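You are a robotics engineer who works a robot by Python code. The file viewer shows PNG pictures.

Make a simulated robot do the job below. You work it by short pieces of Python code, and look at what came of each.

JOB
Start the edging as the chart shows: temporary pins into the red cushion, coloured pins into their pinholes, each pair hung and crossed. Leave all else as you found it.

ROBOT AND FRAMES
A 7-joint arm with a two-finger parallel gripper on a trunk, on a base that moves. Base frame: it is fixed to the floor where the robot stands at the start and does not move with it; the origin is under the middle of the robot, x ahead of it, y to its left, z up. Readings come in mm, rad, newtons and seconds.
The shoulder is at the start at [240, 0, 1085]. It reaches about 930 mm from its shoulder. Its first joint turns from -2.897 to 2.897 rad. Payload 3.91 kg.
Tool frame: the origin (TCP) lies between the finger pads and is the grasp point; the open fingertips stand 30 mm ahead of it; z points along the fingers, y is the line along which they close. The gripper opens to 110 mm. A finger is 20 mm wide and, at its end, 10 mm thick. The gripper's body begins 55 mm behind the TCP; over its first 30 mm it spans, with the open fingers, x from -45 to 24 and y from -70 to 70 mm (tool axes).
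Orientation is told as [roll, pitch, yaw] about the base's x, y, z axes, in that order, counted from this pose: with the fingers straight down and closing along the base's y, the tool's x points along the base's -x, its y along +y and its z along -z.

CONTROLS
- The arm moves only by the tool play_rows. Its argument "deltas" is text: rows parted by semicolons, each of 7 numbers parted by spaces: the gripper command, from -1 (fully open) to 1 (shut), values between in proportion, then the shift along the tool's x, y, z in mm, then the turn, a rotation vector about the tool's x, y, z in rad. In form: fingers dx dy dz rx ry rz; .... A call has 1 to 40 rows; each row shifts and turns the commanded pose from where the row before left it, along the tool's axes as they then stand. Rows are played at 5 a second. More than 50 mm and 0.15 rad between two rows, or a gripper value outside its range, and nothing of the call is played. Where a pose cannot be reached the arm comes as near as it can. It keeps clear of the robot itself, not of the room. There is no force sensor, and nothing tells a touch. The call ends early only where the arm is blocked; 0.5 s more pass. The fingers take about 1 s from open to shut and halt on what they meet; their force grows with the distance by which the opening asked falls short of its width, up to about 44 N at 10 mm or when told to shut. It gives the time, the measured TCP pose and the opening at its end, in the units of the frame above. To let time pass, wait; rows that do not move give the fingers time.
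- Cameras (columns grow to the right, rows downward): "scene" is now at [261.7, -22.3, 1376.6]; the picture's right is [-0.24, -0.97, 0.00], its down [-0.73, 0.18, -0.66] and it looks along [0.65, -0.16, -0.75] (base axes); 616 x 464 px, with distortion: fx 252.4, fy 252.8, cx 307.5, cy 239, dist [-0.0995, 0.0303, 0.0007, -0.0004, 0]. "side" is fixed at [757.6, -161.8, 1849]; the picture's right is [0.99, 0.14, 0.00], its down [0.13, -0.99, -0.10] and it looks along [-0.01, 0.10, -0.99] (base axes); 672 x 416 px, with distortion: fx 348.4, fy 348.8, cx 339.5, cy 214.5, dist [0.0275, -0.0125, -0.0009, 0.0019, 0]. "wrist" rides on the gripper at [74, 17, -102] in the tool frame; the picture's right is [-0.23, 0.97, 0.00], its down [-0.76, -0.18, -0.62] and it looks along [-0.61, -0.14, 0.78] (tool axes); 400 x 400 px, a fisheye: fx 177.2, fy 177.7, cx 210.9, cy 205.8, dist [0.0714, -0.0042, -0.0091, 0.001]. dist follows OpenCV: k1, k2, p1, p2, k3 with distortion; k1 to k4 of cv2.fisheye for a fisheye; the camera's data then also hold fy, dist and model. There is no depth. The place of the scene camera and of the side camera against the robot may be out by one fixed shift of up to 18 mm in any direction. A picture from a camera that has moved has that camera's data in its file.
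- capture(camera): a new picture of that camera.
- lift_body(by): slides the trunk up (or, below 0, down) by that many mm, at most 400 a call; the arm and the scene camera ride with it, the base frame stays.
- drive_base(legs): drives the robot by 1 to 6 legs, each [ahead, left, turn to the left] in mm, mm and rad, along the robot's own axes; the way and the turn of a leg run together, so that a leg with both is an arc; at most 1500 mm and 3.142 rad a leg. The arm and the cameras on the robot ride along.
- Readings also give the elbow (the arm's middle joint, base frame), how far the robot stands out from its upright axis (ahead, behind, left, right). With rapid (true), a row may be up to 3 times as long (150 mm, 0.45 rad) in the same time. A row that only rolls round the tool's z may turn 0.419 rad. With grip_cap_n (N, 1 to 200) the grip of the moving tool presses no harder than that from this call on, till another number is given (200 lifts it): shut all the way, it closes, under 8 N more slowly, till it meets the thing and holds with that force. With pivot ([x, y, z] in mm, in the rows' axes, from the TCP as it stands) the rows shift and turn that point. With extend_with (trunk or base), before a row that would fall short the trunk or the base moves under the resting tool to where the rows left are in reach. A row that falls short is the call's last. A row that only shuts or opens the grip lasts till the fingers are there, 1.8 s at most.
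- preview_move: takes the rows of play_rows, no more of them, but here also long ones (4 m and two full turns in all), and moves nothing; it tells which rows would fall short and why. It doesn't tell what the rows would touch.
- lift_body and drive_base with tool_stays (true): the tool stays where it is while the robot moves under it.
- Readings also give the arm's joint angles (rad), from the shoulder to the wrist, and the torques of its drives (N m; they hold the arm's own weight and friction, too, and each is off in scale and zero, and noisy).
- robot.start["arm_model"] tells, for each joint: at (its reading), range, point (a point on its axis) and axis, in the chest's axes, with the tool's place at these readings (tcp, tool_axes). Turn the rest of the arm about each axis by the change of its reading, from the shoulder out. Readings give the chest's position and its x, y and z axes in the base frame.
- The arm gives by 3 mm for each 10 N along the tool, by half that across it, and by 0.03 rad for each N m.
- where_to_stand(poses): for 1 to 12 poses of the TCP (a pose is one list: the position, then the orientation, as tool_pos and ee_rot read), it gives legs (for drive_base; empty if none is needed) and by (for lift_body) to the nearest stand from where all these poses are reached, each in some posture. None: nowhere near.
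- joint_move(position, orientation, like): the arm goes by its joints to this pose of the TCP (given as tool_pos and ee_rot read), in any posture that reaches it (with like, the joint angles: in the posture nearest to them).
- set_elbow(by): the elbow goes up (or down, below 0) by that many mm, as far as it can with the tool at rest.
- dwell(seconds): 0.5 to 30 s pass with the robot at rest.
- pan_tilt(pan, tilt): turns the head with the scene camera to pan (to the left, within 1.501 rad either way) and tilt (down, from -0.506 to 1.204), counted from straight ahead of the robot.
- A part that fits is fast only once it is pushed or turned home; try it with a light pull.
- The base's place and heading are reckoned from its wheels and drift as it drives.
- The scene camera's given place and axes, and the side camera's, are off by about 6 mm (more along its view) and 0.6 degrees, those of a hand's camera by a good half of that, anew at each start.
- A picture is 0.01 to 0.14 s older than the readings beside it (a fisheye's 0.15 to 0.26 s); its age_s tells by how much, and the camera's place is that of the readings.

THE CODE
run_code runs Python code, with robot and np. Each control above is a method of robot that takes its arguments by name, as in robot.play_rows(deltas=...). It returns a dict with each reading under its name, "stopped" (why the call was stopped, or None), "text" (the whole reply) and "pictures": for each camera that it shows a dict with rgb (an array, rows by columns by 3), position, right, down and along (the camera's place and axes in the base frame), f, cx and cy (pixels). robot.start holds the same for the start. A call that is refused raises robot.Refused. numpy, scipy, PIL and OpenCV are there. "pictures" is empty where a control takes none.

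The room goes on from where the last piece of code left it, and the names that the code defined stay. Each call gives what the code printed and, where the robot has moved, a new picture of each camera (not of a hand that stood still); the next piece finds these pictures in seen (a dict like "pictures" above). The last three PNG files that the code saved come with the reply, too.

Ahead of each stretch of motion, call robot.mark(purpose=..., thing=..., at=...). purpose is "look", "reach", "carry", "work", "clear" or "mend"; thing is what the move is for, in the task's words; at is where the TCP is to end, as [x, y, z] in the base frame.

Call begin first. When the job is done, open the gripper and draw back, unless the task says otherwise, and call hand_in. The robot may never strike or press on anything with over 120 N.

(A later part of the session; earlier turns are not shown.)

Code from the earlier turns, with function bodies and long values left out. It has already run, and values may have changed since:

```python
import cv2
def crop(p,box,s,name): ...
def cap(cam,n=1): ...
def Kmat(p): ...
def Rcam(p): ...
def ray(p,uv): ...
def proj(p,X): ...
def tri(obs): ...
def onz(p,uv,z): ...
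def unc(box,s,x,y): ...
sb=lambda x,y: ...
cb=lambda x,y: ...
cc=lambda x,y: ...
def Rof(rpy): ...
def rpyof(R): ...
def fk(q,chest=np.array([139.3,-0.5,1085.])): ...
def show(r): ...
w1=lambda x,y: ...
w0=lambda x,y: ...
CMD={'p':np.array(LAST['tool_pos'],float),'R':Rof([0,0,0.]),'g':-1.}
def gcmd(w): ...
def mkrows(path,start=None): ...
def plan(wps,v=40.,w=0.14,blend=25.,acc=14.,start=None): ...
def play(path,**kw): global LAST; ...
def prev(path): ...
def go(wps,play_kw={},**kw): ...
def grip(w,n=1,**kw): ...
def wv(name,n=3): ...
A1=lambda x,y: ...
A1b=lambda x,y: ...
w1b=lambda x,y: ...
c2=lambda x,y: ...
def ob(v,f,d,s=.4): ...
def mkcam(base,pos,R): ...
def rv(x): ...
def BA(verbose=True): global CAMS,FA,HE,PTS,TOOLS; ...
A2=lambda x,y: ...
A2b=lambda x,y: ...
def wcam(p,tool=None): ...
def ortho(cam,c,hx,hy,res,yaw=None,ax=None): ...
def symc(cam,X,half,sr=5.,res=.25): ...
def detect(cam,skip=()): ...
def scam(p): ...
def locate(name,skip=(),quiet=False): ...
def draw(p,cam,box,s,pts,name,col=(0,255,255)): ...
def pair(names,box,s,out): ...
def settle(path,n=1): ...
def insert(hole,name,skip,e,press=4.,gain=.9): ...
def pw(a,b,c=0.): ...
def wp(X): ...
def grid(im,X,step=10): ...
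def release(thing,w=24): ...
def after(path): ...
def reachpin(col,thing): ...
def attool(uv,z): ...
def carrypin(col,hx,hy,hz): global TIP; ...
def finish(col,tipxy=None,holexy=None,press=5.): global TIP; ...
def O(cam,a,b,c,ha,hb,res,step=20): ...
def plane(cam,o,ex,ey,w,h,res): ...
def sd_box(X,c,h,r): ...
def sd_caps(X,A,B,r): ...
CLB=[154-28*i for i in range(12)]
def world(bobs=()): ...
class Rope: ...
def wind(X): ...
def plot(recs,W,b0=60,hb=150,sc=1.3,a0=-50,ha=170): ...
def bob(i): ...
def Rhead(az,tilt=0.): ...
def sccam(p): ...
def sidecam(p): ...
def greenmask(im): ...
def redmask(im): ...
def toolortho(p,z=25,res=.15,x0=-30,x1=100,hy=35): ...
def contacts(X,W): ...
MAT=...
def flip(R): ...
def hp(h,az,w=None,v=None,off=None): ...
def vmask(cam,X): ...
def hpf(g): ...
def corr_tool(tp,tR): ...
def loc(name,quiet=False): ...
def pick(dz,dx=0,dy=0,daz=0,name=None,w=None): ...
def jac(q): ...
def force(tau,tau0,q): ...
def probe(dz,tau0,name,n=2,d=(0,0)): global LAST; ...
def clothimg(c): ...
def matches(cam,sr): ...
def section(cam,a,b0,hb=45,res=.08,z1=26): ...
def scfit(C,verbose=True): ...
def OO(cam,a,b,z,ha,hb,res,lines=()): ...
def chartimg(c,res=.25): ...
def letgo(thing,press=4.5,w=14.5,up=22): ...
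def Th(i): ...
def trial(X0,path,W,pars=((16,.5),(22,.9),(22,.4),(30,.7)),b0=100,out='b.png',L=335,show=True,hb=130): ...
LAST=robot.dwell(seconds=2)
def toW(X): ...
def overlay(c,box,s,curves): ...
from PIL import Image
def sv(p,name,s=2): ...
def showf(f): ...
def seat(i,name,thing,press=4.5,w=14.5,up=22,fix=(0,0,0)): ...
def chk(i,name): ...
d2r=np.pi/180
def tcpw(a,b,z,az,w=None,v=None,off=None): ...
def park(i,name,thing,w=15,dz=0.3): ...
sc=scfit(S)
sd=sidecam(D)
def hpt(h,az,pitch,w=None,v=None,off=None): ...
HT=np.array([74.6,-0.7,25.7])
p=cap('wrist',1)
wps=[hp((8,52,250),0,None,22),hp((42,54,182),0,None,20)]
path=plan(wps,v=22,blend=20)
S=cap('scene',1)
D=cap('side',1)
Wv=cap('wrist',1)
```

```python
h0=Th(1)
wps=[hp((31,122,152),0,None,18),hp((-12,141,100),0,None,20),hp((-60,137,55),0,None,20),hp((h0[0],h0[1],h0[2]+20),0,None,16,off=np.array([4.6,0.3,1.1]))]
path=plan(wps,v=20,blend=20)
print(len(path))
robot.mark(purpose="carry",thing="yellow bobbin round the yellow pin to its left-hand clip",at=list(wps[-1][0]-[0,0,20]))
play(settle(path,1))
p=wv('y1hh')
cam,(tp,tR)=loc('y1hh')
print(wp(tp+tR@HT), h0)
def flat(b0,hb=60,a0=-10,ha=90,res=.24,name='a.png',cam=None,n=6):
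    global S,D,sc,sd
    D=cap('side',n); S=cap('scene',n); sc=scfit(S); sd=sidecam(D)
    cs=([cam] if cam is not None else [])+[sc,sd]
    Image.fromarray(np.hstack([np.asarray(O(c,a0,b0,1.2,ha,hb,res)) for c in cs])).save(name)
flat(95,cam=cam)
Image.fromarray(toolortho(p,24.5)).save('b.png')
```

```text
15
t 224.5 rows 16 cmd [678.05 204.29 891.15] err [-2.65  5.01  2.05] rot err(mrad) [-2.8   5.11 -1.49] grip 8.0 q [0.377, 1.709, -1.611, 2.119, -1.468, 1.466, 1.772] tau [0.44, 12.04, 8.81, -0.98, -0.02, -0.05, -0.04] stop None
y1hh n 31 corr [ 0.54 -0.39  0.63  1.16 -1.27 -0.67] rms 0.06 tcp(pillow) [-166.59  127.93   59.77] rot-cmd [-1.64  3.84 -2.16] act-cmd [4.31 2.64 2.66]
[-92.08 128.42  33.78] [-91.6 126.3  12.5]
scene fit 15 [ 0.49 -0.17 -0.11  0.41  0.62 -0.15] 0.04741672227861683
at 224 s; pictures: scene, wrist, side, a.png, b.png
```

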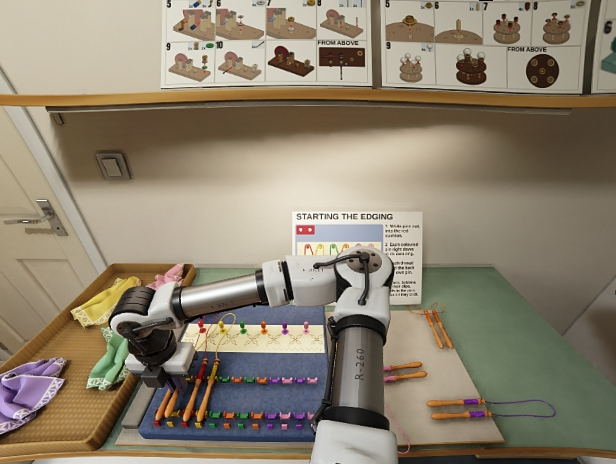

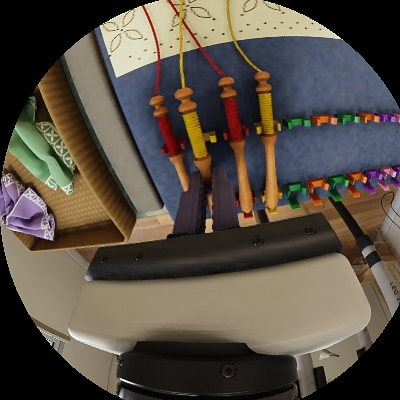

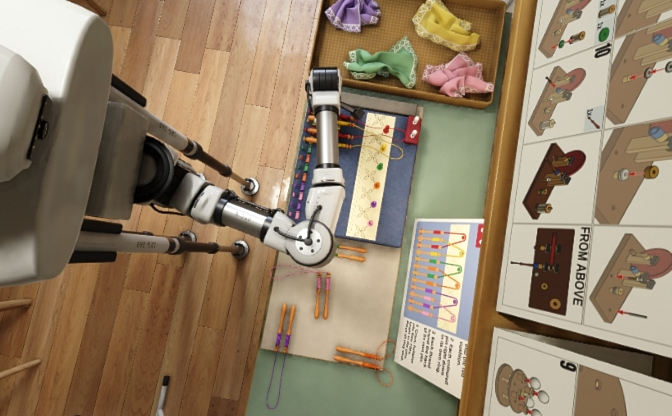

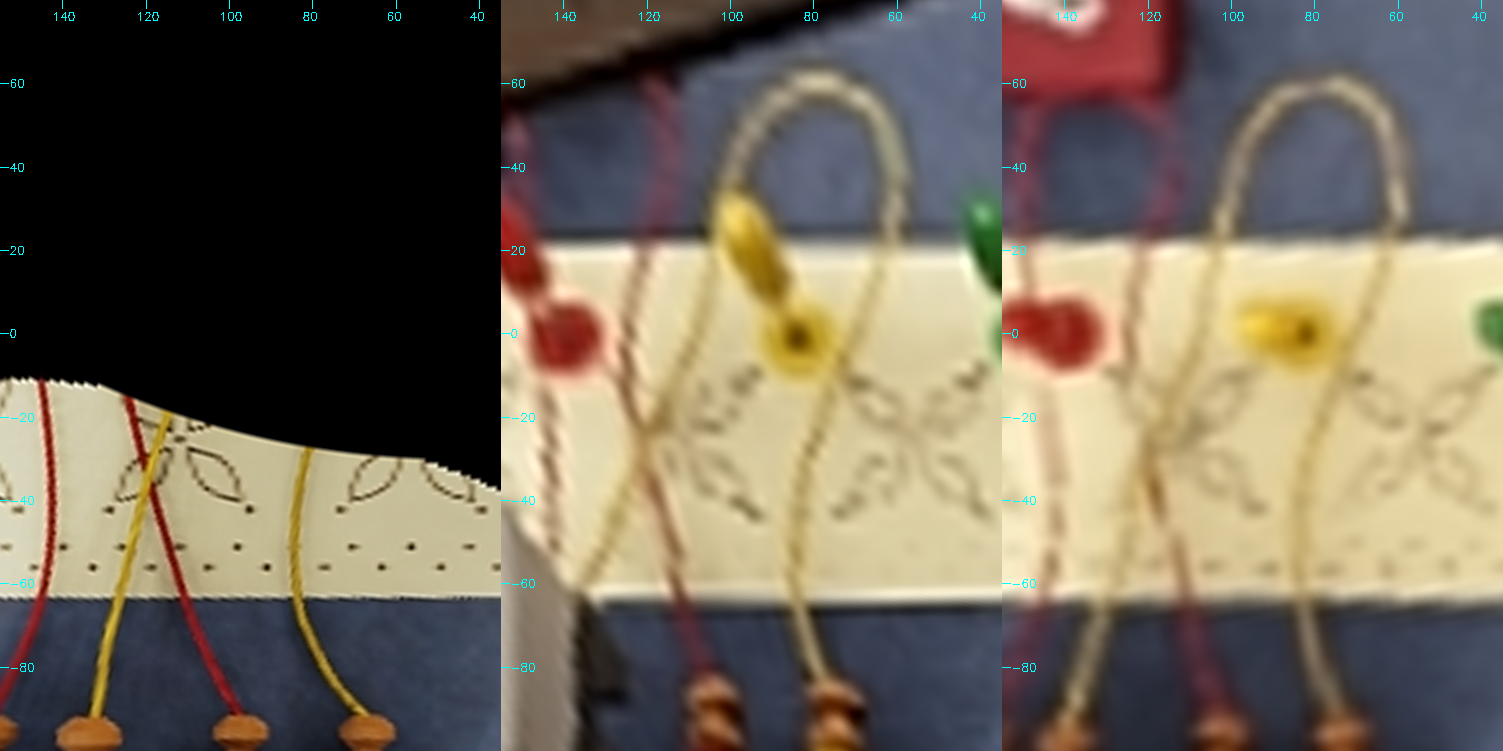

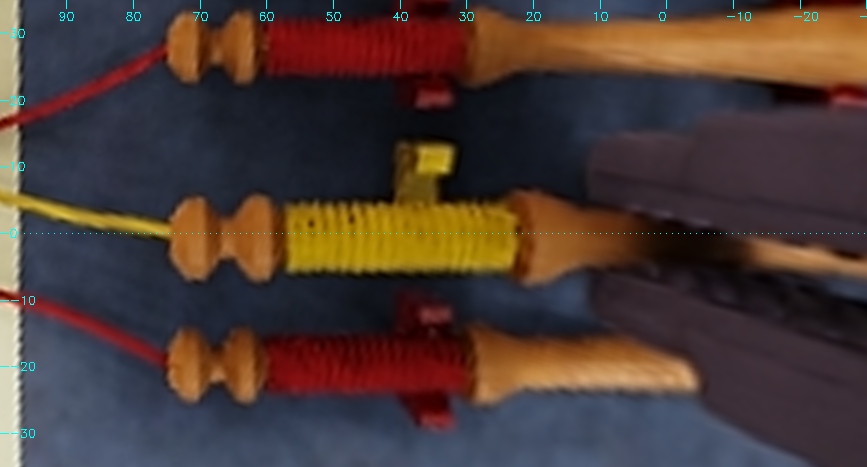

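```python
seat(1,'y1hh','yellow bobbin',w=14)
cam=chk(1,'y1s')
S=cap('scene',6); D=cap('side',6); sc=scfit(S); sd=sidecam(D)
Image.fromarray(np.hstack([np.asarray(O(c,-120,-260,-32,170,90,.4)) for c in (sc,sd)])).save('b.png')
```

```text
shift [  0.4   -2.14 -21.28]
t 225.7 rows 5 cmd [678.45 202.15 865.37] err [-2.25  2.85  6.63] rot err(mrad) [ 5.11  2.8  -0.5 ] grip 8.0 q [0.384, 1.684, -1.656, 2.122, -1.515, 1.435, 1.77] tau [0.88, 9.29, 1.46, -0.14, 0.16, 0.77, -0.09] stop None
t 227.2 rows 5 cmd [678.45 202.15 891.87] err [-1.55  0.45  3.33] rot err(mrad) [-4.84  4.19 -0.49] grip 13.8 q [0.393, 1.714, -1.611, 2.128, -1.464, 1.463, 1.766] tau [0.08, 12.84, 9.13, -1.35, 0.0, 0.06, -0.06] stop None
y1s n 31 corr [-1.65  1.1  -2.48  3.13 -1.27 -1.69] rms 0.06 tcp(pillow) [-167.07  122.7    58.66] rot-cmd [-1.71  2.93 -2.17] act-cmd [ 3.22 -0.43  0.84]
scene fit 15 [ 0.44 -0.02 -0.11  0.47  0.56 -0.29] 0.05475889960654387
at 227 s; pictures: scene, wrist, side, a.png, b.png
```

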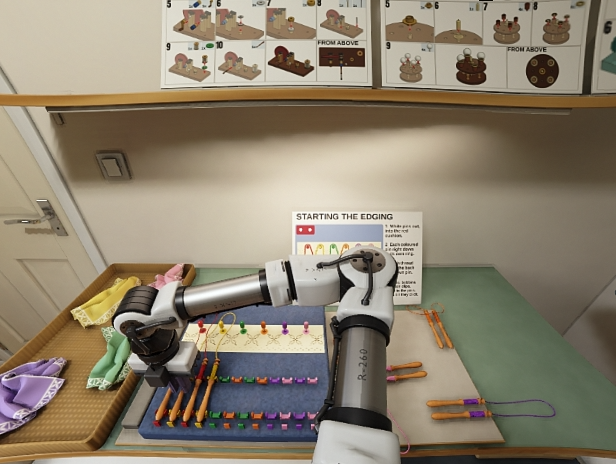

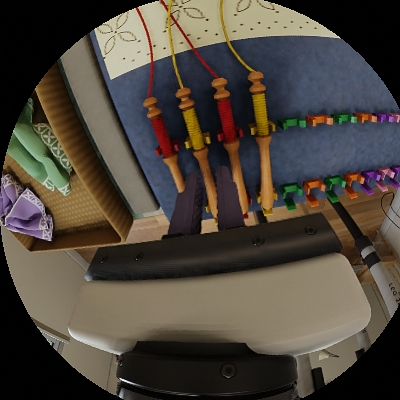

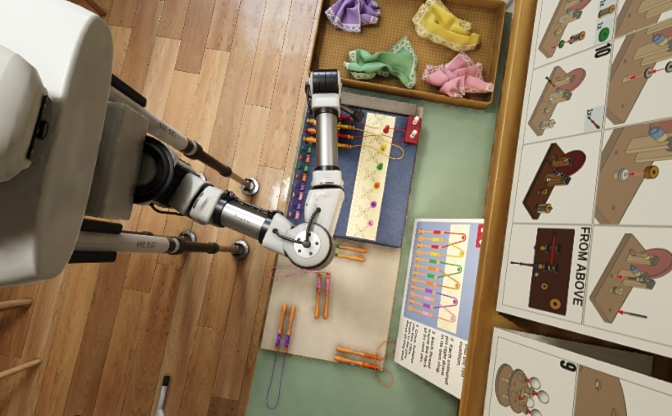

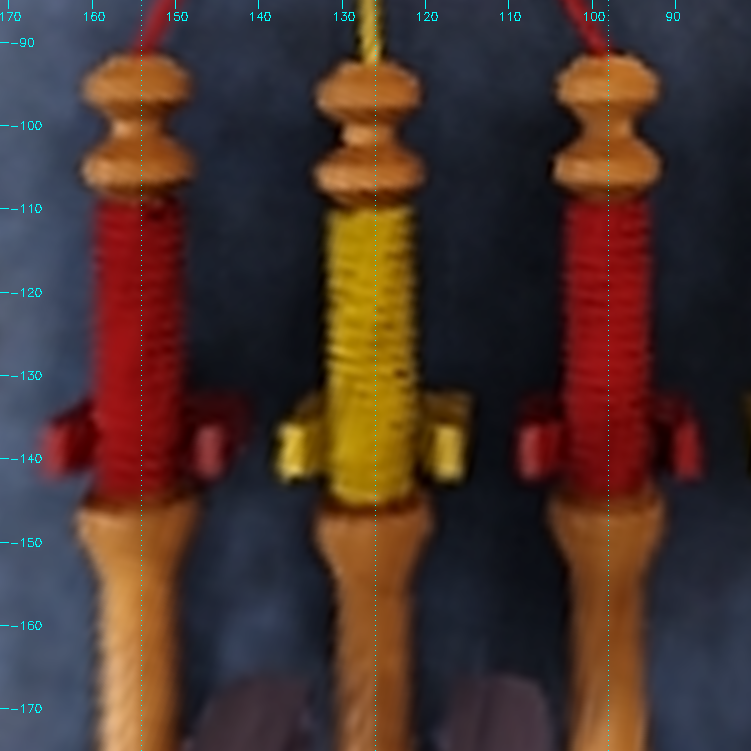

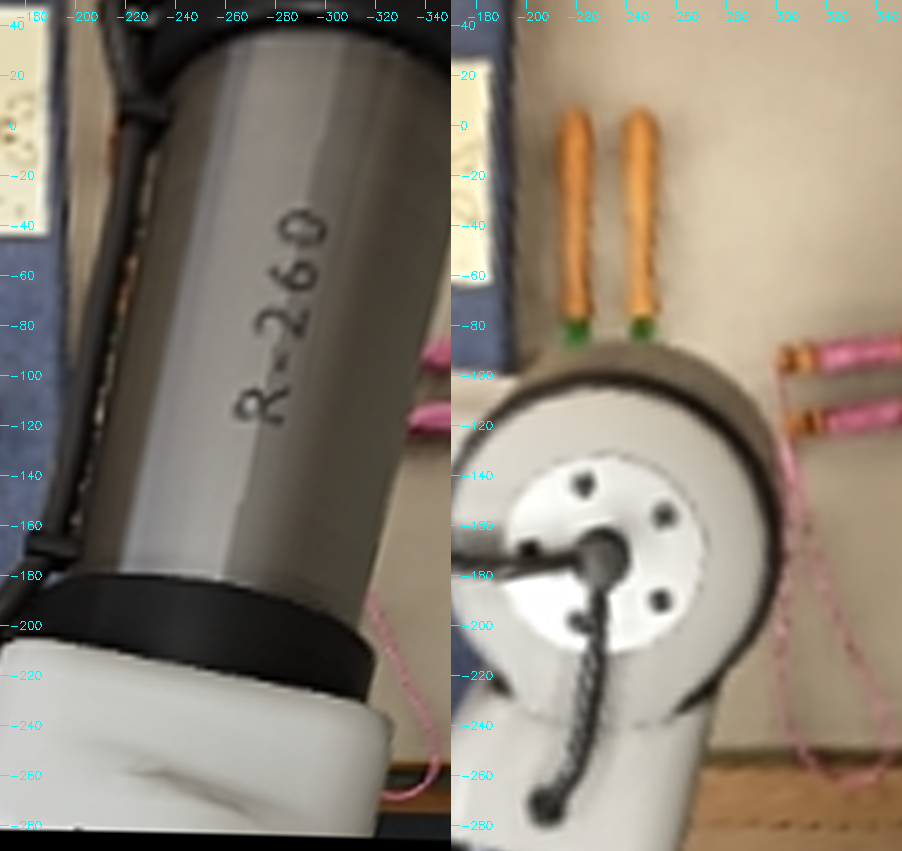

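```python
def prof(cam,i,z=12.5,res=0.05):
    a=np.arange(-160,-84,res); out={}
    bs=CLB[i]+np.arange(-9,9.001,0.1)
    A,B=np.meshgrid(a,bs,indexing='ij')
    X=np.array([pw(x,y,z) for x,y in ((0,0),(1,0),(0,1))])
    P=X[0]+A[...,None]*(X[1]-X[0])+B[...,None]*(X[2]-X[0])
    uv=proj(cam,P.reshape(-1,3)).reshape(P.shape[:2]+(2,)).astype(np.float32)
    im=cv2.remap(np.asarray(cam['rgb']),uv[...,0],uv[...,1],cv2.INTER_CUBIC).astype(float)
    return a,bs,im
def seatm(cam,i,z=12.5):
    a,bs,im=prof(cam,i,z)
    m=np.clip((im[...,0]-im[...,2]+15)/ (im.sum(-1)/3+20),0,None)  # warm vs blue
    m=np.clip(m/0.9,0,1)
    sel=(a>-108)&(a<-90)
    w=m.sum(1)*0.1
    # groove = narrowest place, between the two discs
    g=(a>-103.5)&(a<-97.5)
    ww=np.clip(12-w[g],0,None)**2
    ag=(a[g]*ww).sum()/ww.sum()
    hb=(m[(a>-108)&(a<-94)]*bs).sum()/m[(a>-108)&(a<-94)].sum()-CLB[i]
    s=(a>-160)&(a<-150); tb=(m[s]*bs).sum()/m[s].sum()-CLB[i]
    # collar shoulder: width passes 11.5 mm
    return dict(groove=round(ag,2),head_b=round(hb,2),body_b=round(tb,2)),a,w
import cv2
for nm,ids in (('r0s',(0,2)),('y3s',(0,2,3)),('y1hh',(0,2,3)),('y1s',(0,1,2,3)),('y2h2',(11,))):
    c,_=loc(nm,quiet=True)
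    for i in ids: print(nm,i,seatm(c,i)[0])
c,_=loc('y1s',quiet=True)
Image.fromarray(np.asarray(OO(c,-165,112,12.5,80,60,.15,[154,126,98,70]))).save('a.png')
S=cap('scene',12); crop(S,(145,350,235,435),11,'b.png')
```

```text
r0s 0 {'groove': np.float64(-100.08), 'head_b': np.float64(0.38), 'body_b': np.float64(0.32)}
r0s 2 {'groove': np.float64(-100.16), 'head_b': np.float64(0.4), 'body_b': np.float64(0.14)}
y3s 0 {'groove': np.float64(-100.01), 'head_b': np.float64(-0.2), 'body_b': np.float64(-0.16)}
y3s 2 {'groove': np.float64(-100.01), 'head_b': np.float64(0.09), 'body_b': np.float64(-0.15)}
y3s 3 {'groove': np.float64(-99.9), 'head_b': np.float64(0.18), 'body_b': np.float64(0.77)}
y1hh 0 {'groove': np.float64(-100.11), 'head_b': np.float64(0.15), 'body_b': np.float64(-0.15)}
y1hh 2 {'groove': np.float64(-100.08), 'head_b': np.float64(0.29), 'body_b': np.float64(0.47)}
y1hh 3 {'groove': np.float64(-100.08), 'head_b': np.float64(0.33), 'body_b': np.float64(0.13)}
y1s 0 {'groove': np.float64(-100.09), 'head_b': np.float64(0.06), 'body_b': np.float64(-0.09)}
y1s 1 {'groove': np.float64(-100.96), 'head_b': np.float64(0.73), 'body_b': np.float64(0.32)}
y1s 2 {'groove': np.float64(-100.09), 'head_b': np.float64(0.46), 'body_b': np.float64(0.68)}
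y1s 3 {'groove': np.float64(-100.03), 'head_b': np.float64(0.43), 'body_b': np.float64(0.2)}
y2h2 11 {'groove': np.float64(-101.16), 'head_b': np.float64(0.75), 'body_b': np.float64(0.41)}
at 227 s; pictures: a.png, b.png
```

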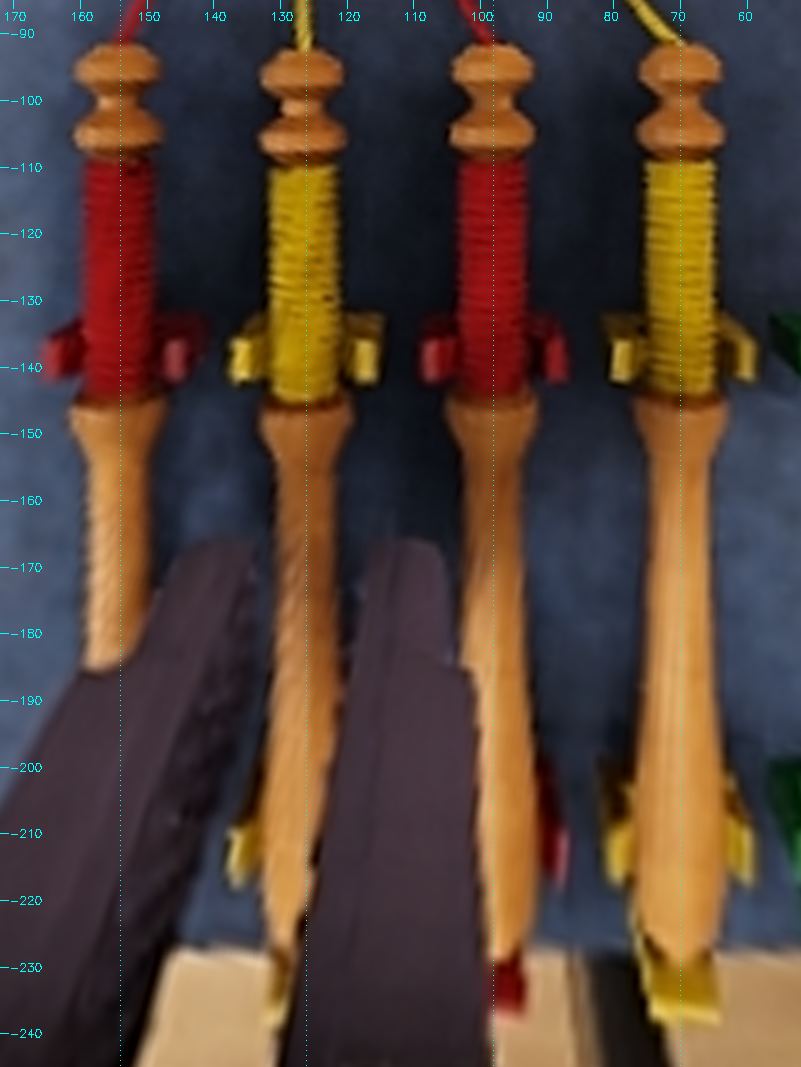

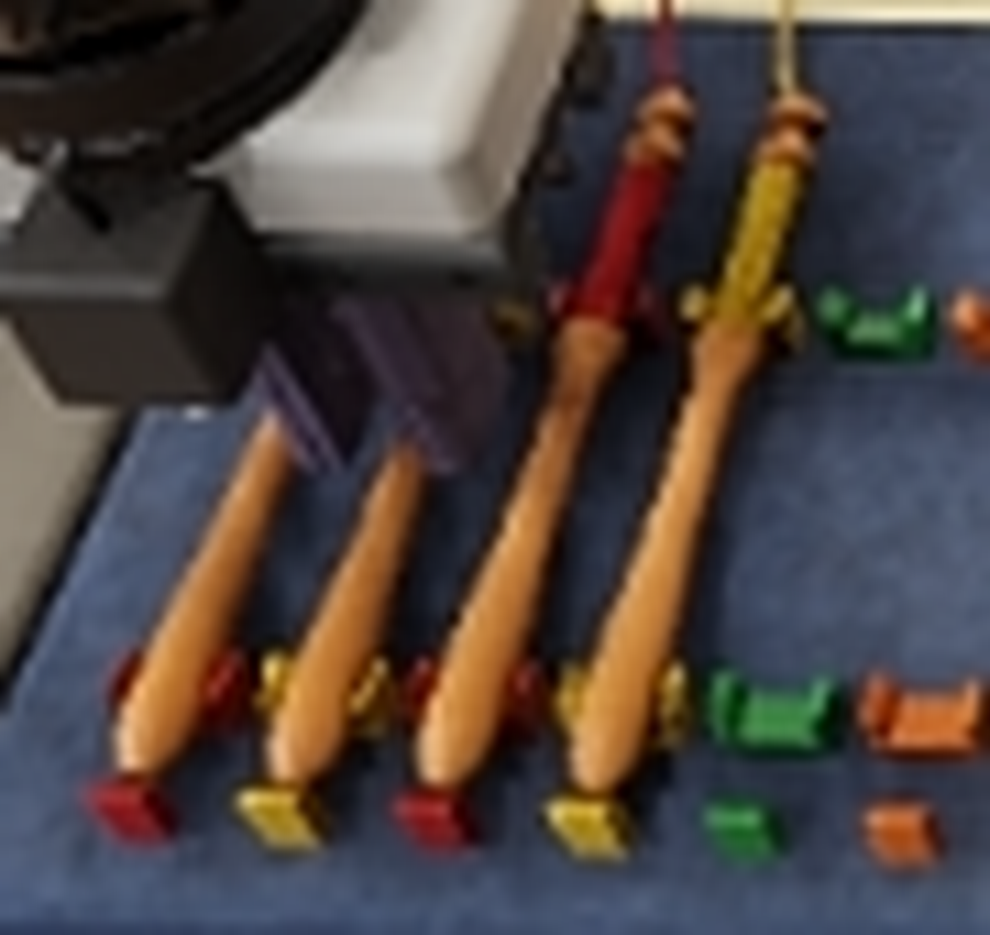

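```python
cam,(tp,tR)=loc('y1s',quiet=True)
HT=np.array([76.0,0,27.0])
tgt=pw(-92.4,126.6,12.5)-Rhead(0)@HT
d=tgt-tp; print(d)
c1=CMD['p']+d; R=CMD['R'].copy()
robot.mark(purpose="mend",thing="yellow bobbin not clicked into its clip",at=list(tgt))
g=gcmd(17.5)
play([(c1+[0,0,16],R,g),(c1+[0,0,9],R,g),(c1+[0,0,3],R,g),(c1,R,g),(c1,R,1.0),(c1+[0,0,6],R,1.0),(c1+[0,0,15],R,1.0),(c1+[0,0,21],R,1.0),(c1+[0,0,21],R,1.0)],grip_cap_n=30)
p=wv('y1m'); cam,(tp,tR)=loc('y1m')
Image.fromarray(toolortho(p,24.5)).save('a.png')
for i in (0,2,3): print(i,seatm(cam,i)[0])
```

```text
[ -1.18   3.95 -19.16]
t 230.2 rows 9 cmd [677.28 206.1  893.71] err [-3.18  2.    0.99] rot err(mrad) [-2.84  4.11 -0.49] grip 7.8 q [0.379, 1.717, -1.613, 2.122, -1.463, 1.461, 1.773] tau [-0.39, 12.72, 8.95, -1.41, -0.04, 0.02, 0.0] stop None
y1m n 30 corr [-0.05 -0.3  -1.57  1.13 -0.95 -1.35] rms 0.06 tcp(pillow) [-168.43  126.76   59.07] rot-cmd [-1.71  3.17 -1.84] act-cmd [ 3.2  -0.27 -0.59]
0 {'groove': np.float64(-100.17), 'head_b': np.float64(0.13), 'body_b': np.float64(-0.12)}
2 {'groove': np.float64(-100.03), 'head_b': np.float64(0.33), 'body_b': np.float64(0.4)}
3 {'groove': np.float64(-100.08), 'head_b': np.float64(0.36), 'body_b': np.float64(0.19)}
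at 230 s; pictures: scene, wrist, side, a.png
```

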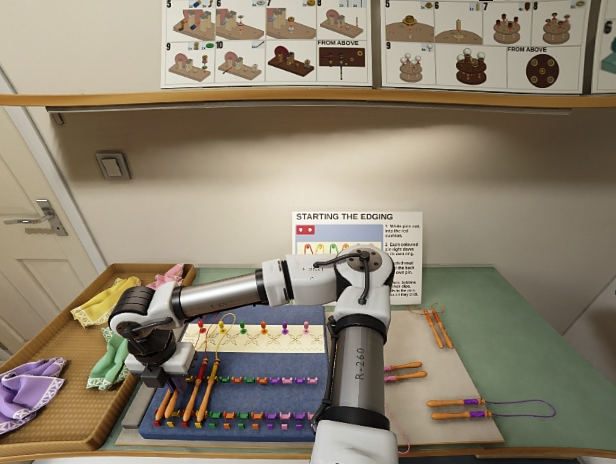

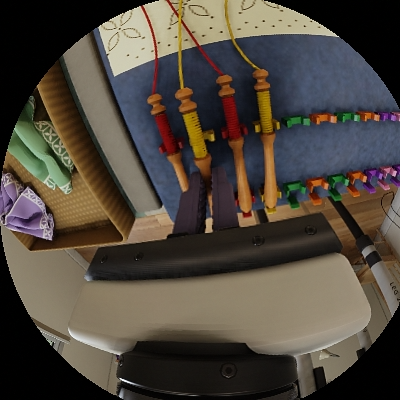

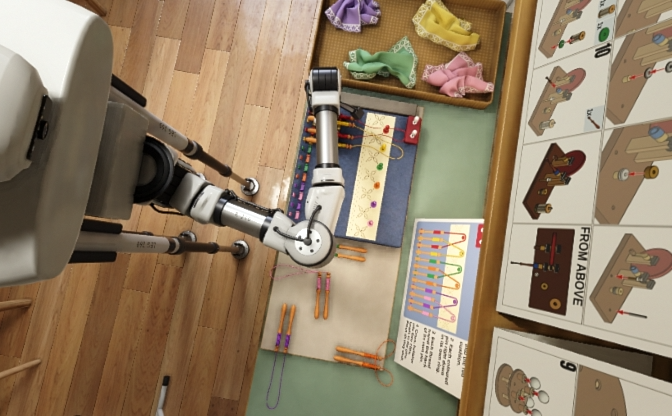

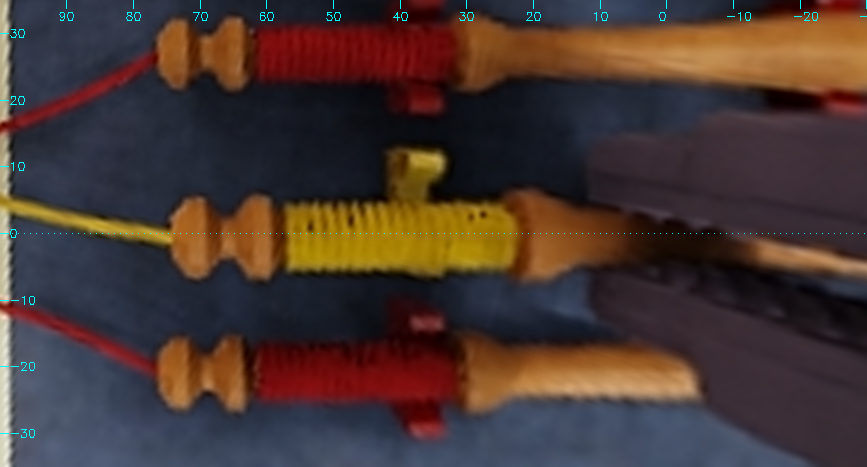

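```python
HT=np.array([74.6,-0.5,26.0])
def seat2(i,off,thing,press=4.5,w=18,up=22,purpose="work"):
    R=CMD['R'].copy()
    m=pw(*Th(i))-R@HT-np.array(off)
    print('shift',m-CMD['p'])
    robot.mark(purpose=purpose,thing=thing+" pressed into its clip",at=list(m+off))
    play([(m+[0,0,13],R,1.0),(m+[0,0,6],R,1.0),(m+[0,0,1],R,1.0),(m-[0,0,2.5],R,1.0),(m-[0,0,press],R,1.0)])
    letgo(thing,press=press,w=w,up=up)
def chk(i,name,ids=None):
    wv(name); cam,_=loc(name)
    im=OO(cam,-130,CLB[i],12,45,45,.12,[CLB[j] for j in range(max(0,i-1),min(12,i+2))])
    Image.fromarray(np.asarray(im)).save('a.png')
    for j in (ids or [i]): print(j,{k:float(v) for k,v in seatm(cam,j)[0].items()})
    return cam
seat2(1,np.array([4.3,0.0,1.3]),'yellow bobbin',purpose="mend")
cam=chk(1,'y1s2',[0,1,2,3])
```

```text
shift [  1.08  -1.31 -22.46]
t 231.4 rows 5 cmd [678.36 204.79 866.75] err [-1.46  1.31  6.85] rot err(mrad) [-2.88  3.12 -2.49] grip 7.8 q [0.377, 1.693, -1.658, 2.119, -1.506, 1.435, 1.772] tau [-1.36, 8.92, 3.45, 0.7, 0.29, -0.69, 0.06] stop None
t 232.9 rows 5 cmd [678.36 204.79 893.25] err [-1.36  0.71  2.45] rot err(mrad) [-2.04 -0.92 -2.5 ] grip 17.9 q [0.386, 1.716, -1.604, 2.121, -1.461, 1.468, 1.766] tau [-0.21, 12.02, 8.69, -1.43, -0.15, -0.06, -0.05] stop None
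y1s2 n 31 corr [-1.18  1.29 -2.49  1.76  1.07  0.1 ] rms 0.06 tcp(pillow) [-166.62  125.8    59.16] rot-cmd [-0.28  0.15 -2.4 ] act-cmd [ 3.88  0.02 -0.04]
0 {'groove': -100.1, 'head_b': 0.02, 'body_b': -0.2}
1 {'groove': -100.08, 'head_b': 0.42, 'body_b': 0.52}
2 {'groove': -100.07, 'head_b': 0.47, 'body_b': 0.9}
3 {'groove': -100.04, 'head_b': 0.48, 'body_b': 0.23}
at 233 s; pictures: scene, wrist, side, a.png
```

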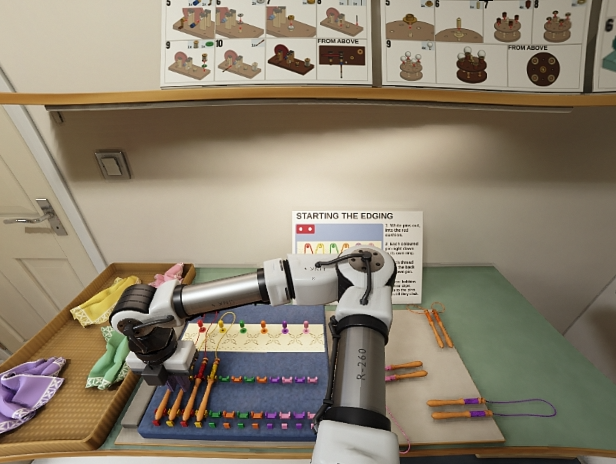

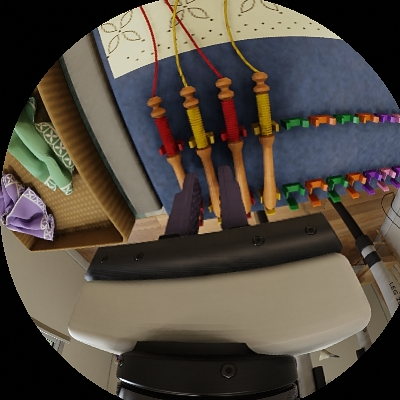

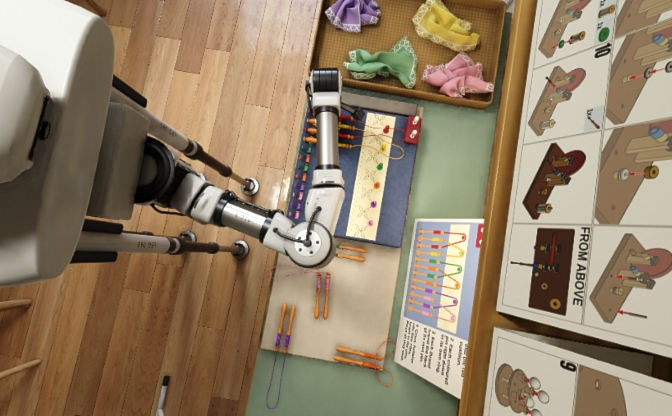

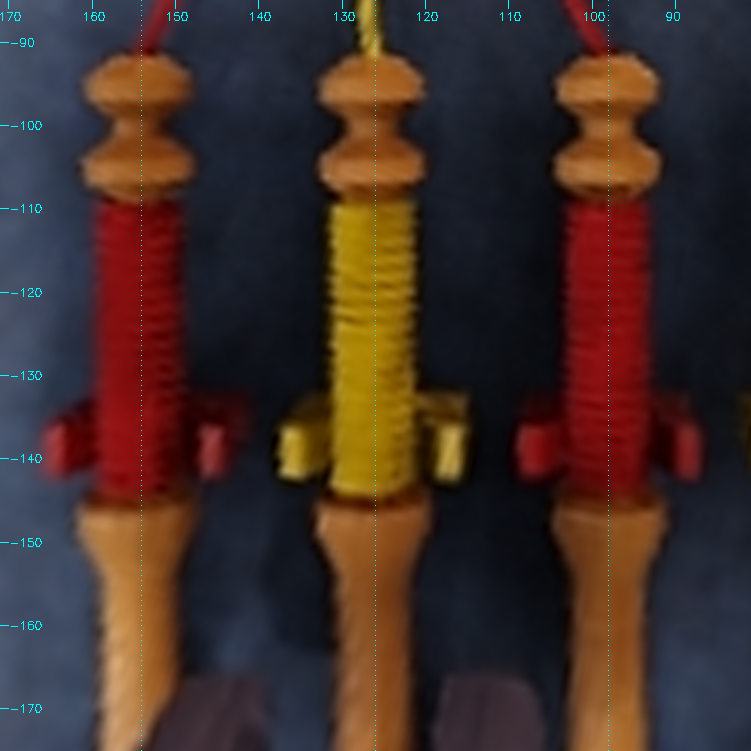

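```python
HT=np.array([76.0,0,27.5])
azG=180*d2r
hov=hp((-128,-220.5,-32+46),azG,15.5,20,off=np.array([3,1,1.5]))
wps=[tcpw(-163,110,95,4*d2r,16,30),tcpw(-120,-60,115,90*d2r,15.5,45),(hov[0]+[-8,12,50],Rhead(172*d2r),15.5,40),hov]
pathG=plan(wps,v=40,blend=30)
print(len(pathG), wp(hov[0]))
prev(pathG)
XG=np.array([(-128,-246,-31),(-200,-246,-37),(-265,-246,-38),(-290,-233,-45),(-265,-220,-38),(-200,-220,-37),(-128,-220,-31)],float)
Wg=world([MAT[k] for k in('G2','P1','P2')]+[bob(i) for i in range(4)])
pg=[(-130,-224,30),(-125,-230,150),(-95,-190,230),(-62,-100,190),(-72,-30,100),(-91.6,-13.7,32),(-91.6,-13.7,12.5)]
resG=trial(XG,pg,Wg,pars=((22,0.5),(32,0.7)),b0=-120,L=345,hb=220,out='a.png')
```

```text
28 [ -54.96 -221.62   40.  ]
every row is in reach
22 0.5 [0, 0, 0, 0, 0, 0] max a -83 max z 2 crossings []
32 0.7 [0, 0, 0, 0, 0, 0] max a -81 max z 2 crossings []
at 233 s; pictures: scene, wrist, side, a.png
```

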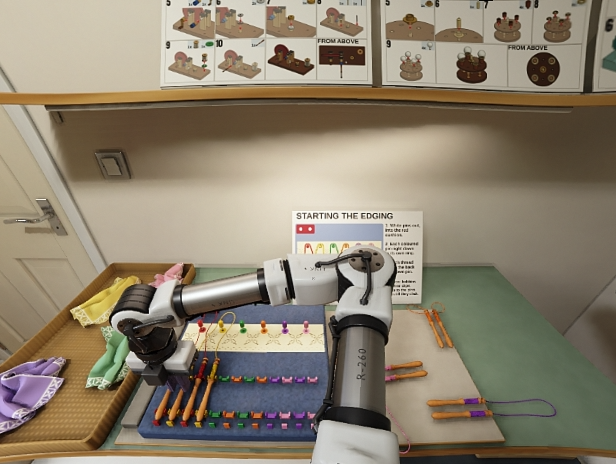

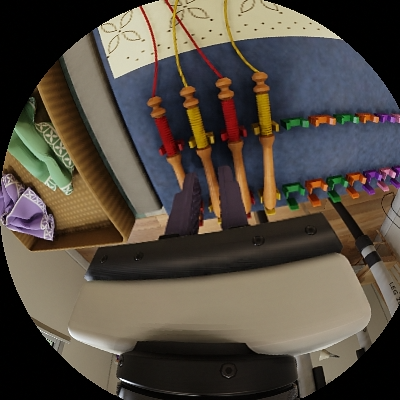

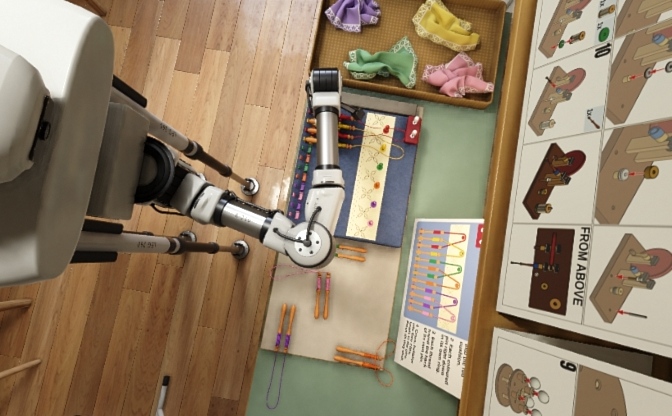

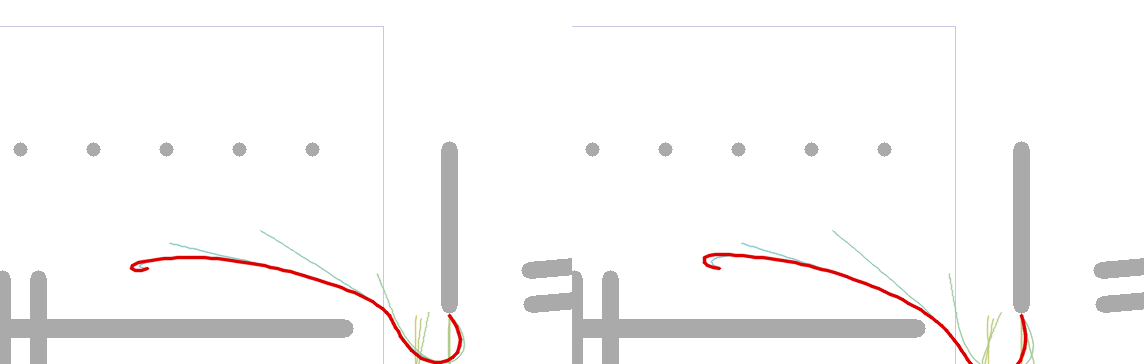

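```python
robot.mark(purpose="reach",thing="first green bobbin",at=list(hov[0]-[0,0,45]))
play(settle(pathG,1))
p=wv('g1h'); cam,(tp,tR)=loc('g1h')
Image.fromarray(toolortho(p,24.7+46,0.16,-30,110,45)).save('a.png')
Image.fromarray(toolortho(p,24.7+46-32,0.16,-30,110,45)).save('b.png')
print(wp(np.array(LAST['tool_pos'])))
```

```text
t 238.9 rows 29 cmd [ 780.24 -146.71  874.05] err [-1.64  1.01  0.75] rot err(mrad) [ 0.96 -1.04  0.1 ] grip 15.5 q [1.243, 1.508, -1.541, 2.053, -1.614, 1.625, -2.297] tau [0.5, 12.92, 9.03, 0.32, -0.13, -0.1, 0.02] stop None
g1h n 27 corr [ 2.27  0.66 -0.36 -1.94  2.88 -2.4 ] rms 0.06 tcp(pillow) [ -54.4  -219.95   40.39] rot-cmd [-0.98  1.84 -2.3 ] act-cmd [0.62 1.65 0.39]
[ -56.63 -220.67   40.75]
at 239 s; pictures: scene, wrist, side, a.png, b.png
```

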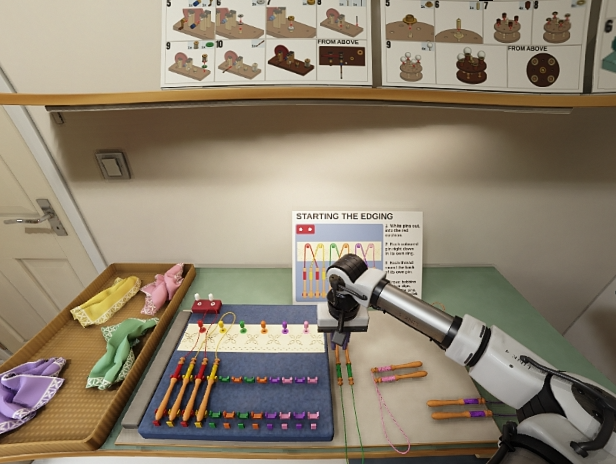

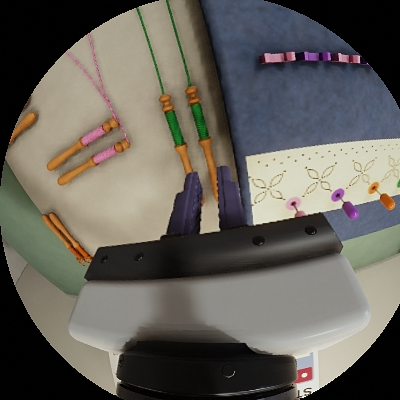

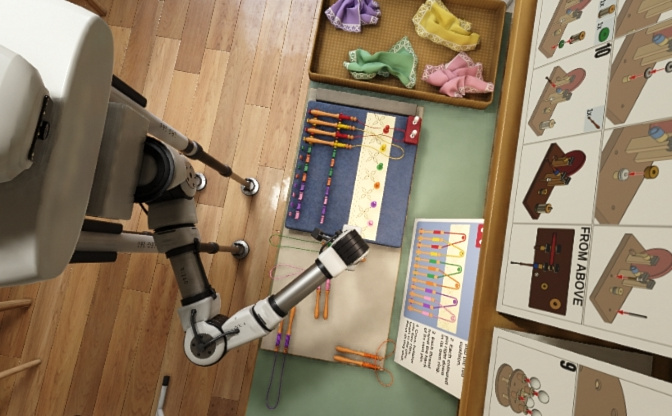

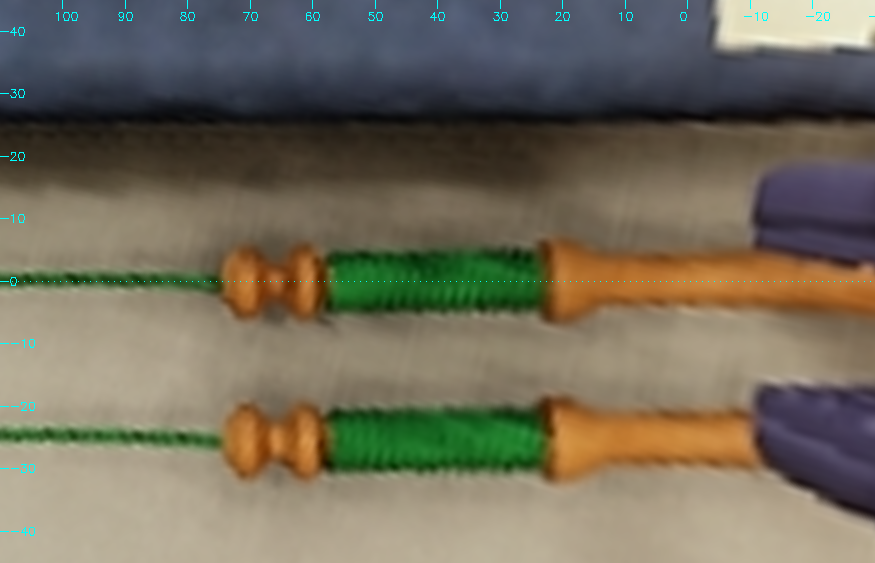

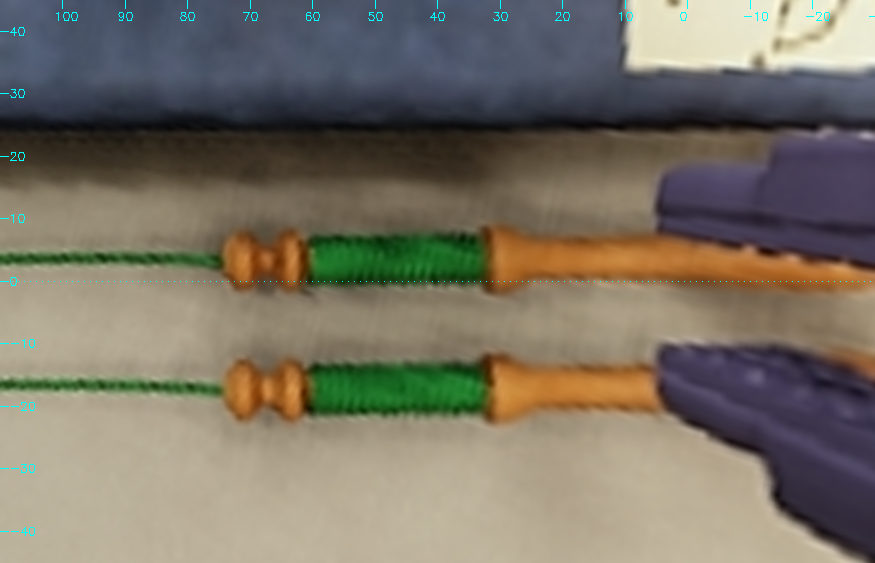

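```python
pick(44.7,dx=-1.2,dy=-0.6,daz=0,name='g1g')
print(wp(np.array(LAST['tool_pos'])))
```

```text
t 241.3 rows 7 cmd [ 781.41 -147.36  829.35] err [-1.21  0.96  0.05] rot err(mrad) [ 0.96 -1.04  0.1 ] grip 7.7 q [1.243, 1.461, -1.632, 2.037, -1.698, 1.566, -2.306] tau [-0.03, 13.21, 9.19, 0.75, 0.0, -0.08, -0.03] stop None
[ -55.01 -221.31   -4.65]
at 241 s; pictures: scene, wrist, side, a.png
```

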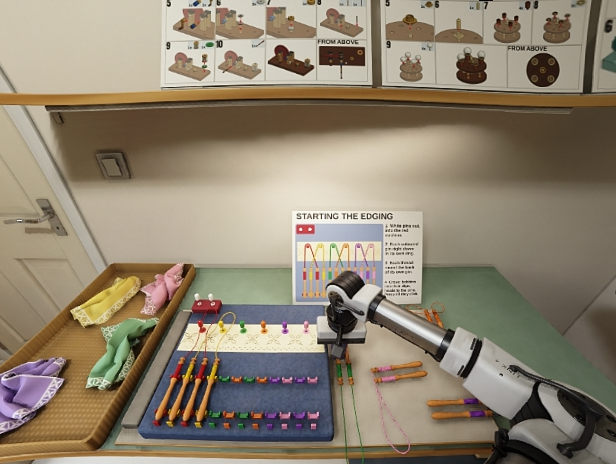

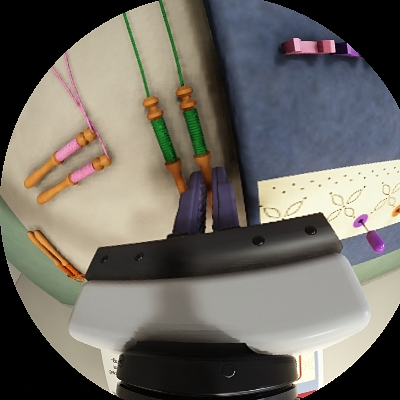

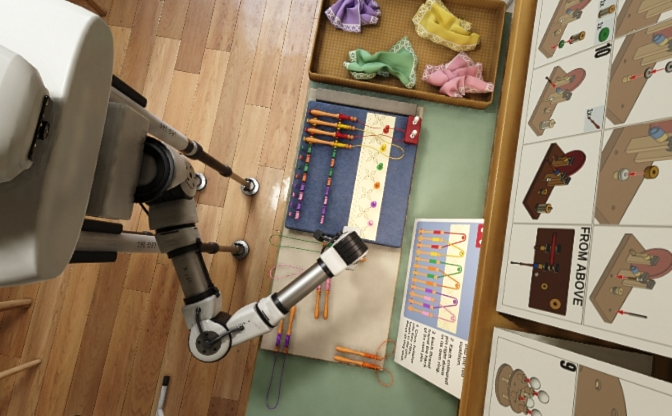

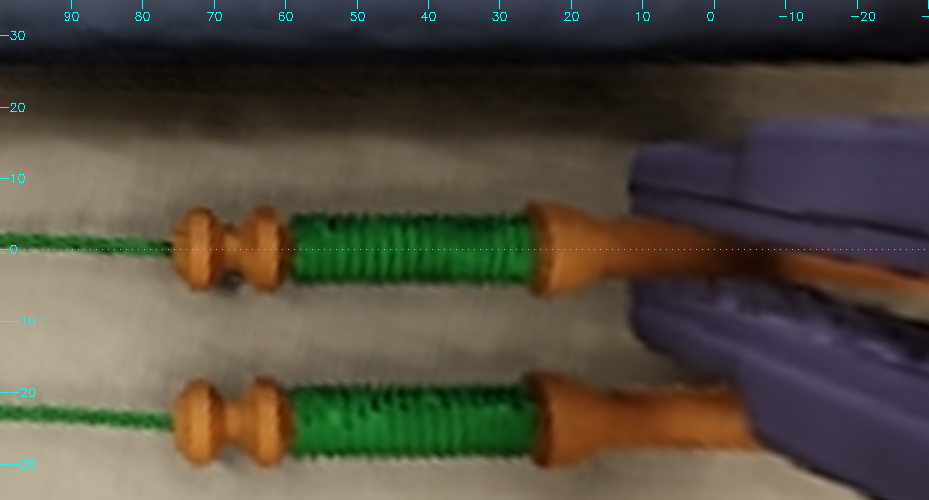

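```python
HT=np.array([76.0,0.1,28.9]); OFF=np.array([3.5,0.5,1.5])
h=Th(6); c=CMD['p']
wps=[(c+[0,0,50],CMD['R'],None,20),hp((-122,-218,140),140*d2r,None,35),hp((-92,-180,222),90*d2r,None,35),hp((-60,-105,190),40*d2r,None,35),hp((-68,-36,105),4*d2r,None,30),hp((-88,-16,55),0,None,22),hp((h[0],h[1],h[2]+20),0,None,16,off=np.array([4.5,-0.2,2.5]))]
path=plan(wps,v=35,blend=25)
print(len(path))
robot.mark(purpose="carry",thing="green bobbin to its right-hand clip",at=list(wps[-1][0]-[0,0,20]))
play(settle(path,1))
p=wv('g6h'); cam,(tp,tR)=loc('g6h')
print(wp(tp+tR@HT),h)
Image.fromarray(toolortho(p,24.5)).save('a.png')
S=cap('scene',2); crop(S,(190,300,410,440),5,'b.png')
```

```text
31
t 247.8 rows 32 cmd [671.31  65.75 892.95] err [-1.41  1.95  1.35] rot err(mrad) [ 0.08  2.   -4.5 ] grip 7.7 q [0.822, 1.82, -1.62, 2.368, -1.428, 1.361, 1.567] tau [0.27, 10.72, 8.11, -1.24, -0.14, -0.1, 0.01] stop None
g6h n 34 corr [ 0.64 -0.32  2.89  1.24  0.91 -0.39] rms 0.08 tcp(pillow) [-166.45  -13.71   63.13] rot-cmd [ 1.32  2.91 -4.88] act-cmd [ 5.65 -0.36  4.23]
[-90.53 -14.15  34.01] [-91.6 -13.7  12.5]
at 248 s; pictures: scene, wrist, side, a.png, b.png
```

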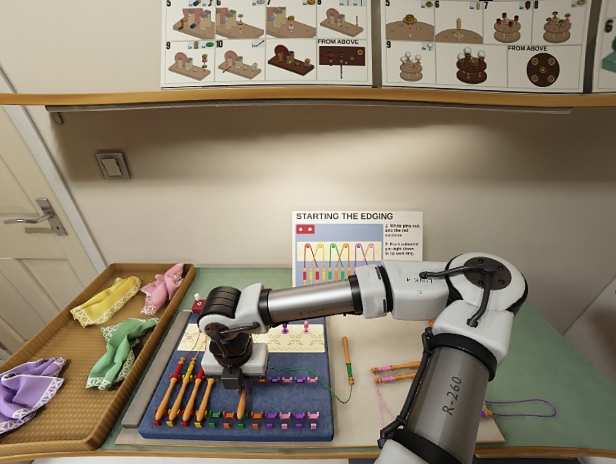

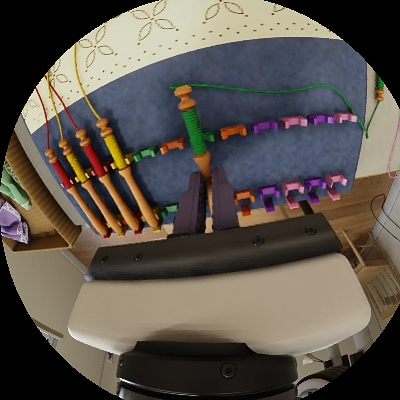

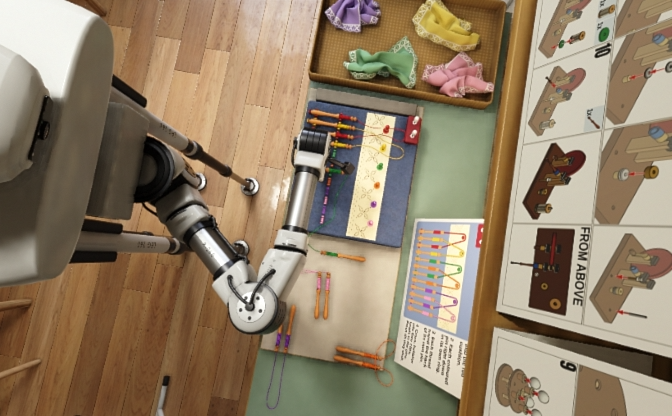

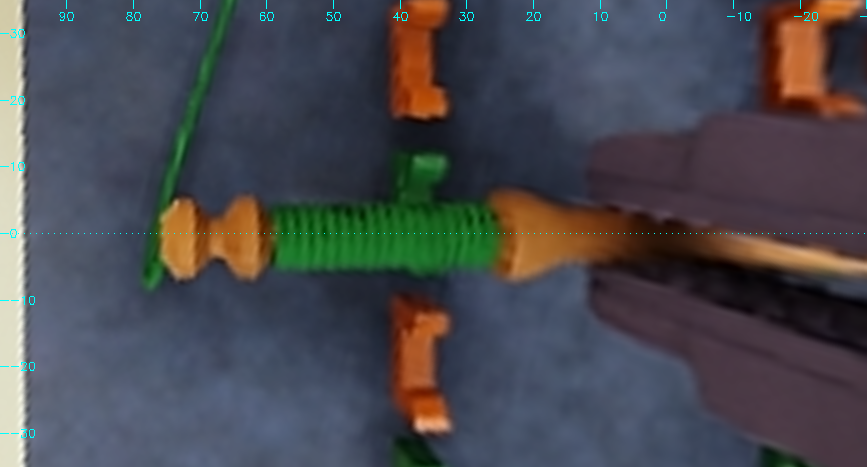

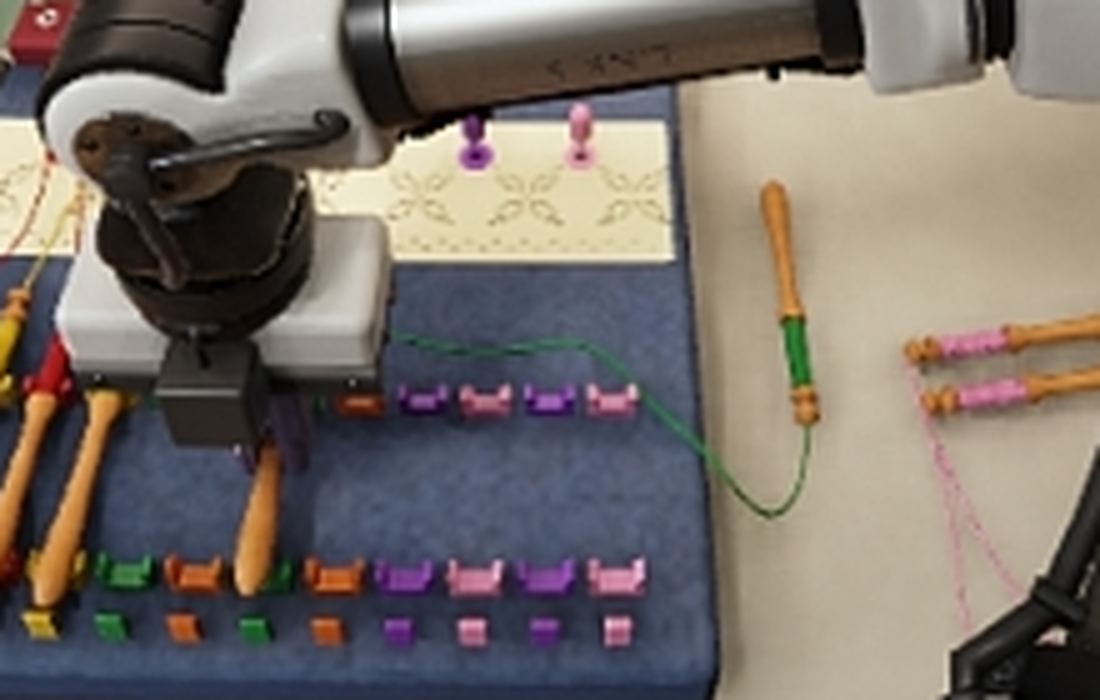

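```python
HT=np.array([76.0,-0.5,28.9])
seat2(6,np.array([5.4,-0.2,4.0]),'green bobbin')
cam=chk(6,'g6s',[6])
```

```text
shift [ -0.92  -0.6  -21.5 ]
t 249.0 rows 5 cmd [670.39  65.15 866.95] err [-1.29  2.95 10.15] rot err(mrad) [ 0.96 -1.04 -4.5 ] grip 7.7 q [0.812, 1.798, -1.676, 2.37, -1.484, 1.335, 1.578] tau [-1.4, 7.47, 1.06, 0.49, 0.32, -0.49, 0.02] stop None
t 250.5 rows 5 cmd [670.39  65.15 893.45] err [-2.69  2.35  1.05] rot err(mrad) [-1.96  1.08 -2.5 ] grip 17.7 q [0.82, 1.824, -1.621, 2.372, -1.428, 1.358, 1.571] tau [0.13, 10.36, 7.57, -1.77, -0.05, 0.01, -0.06] stop None
g6s n 31 corr [ 0.64  0.32 -0.69  2.45  1.44 -1.94] rms 0.15 tcp(pillow) [-168.67  -13.35   59.75] rot-cmd [ 0.49  2.53 -4.44] act-cmd [4.37 0.69 0.35]
6 {'groove': -99.96, 'head_b': 0.51, 'body_b': 0.49}
at 250 s; pictures: scene, wrist, side, a.png
```

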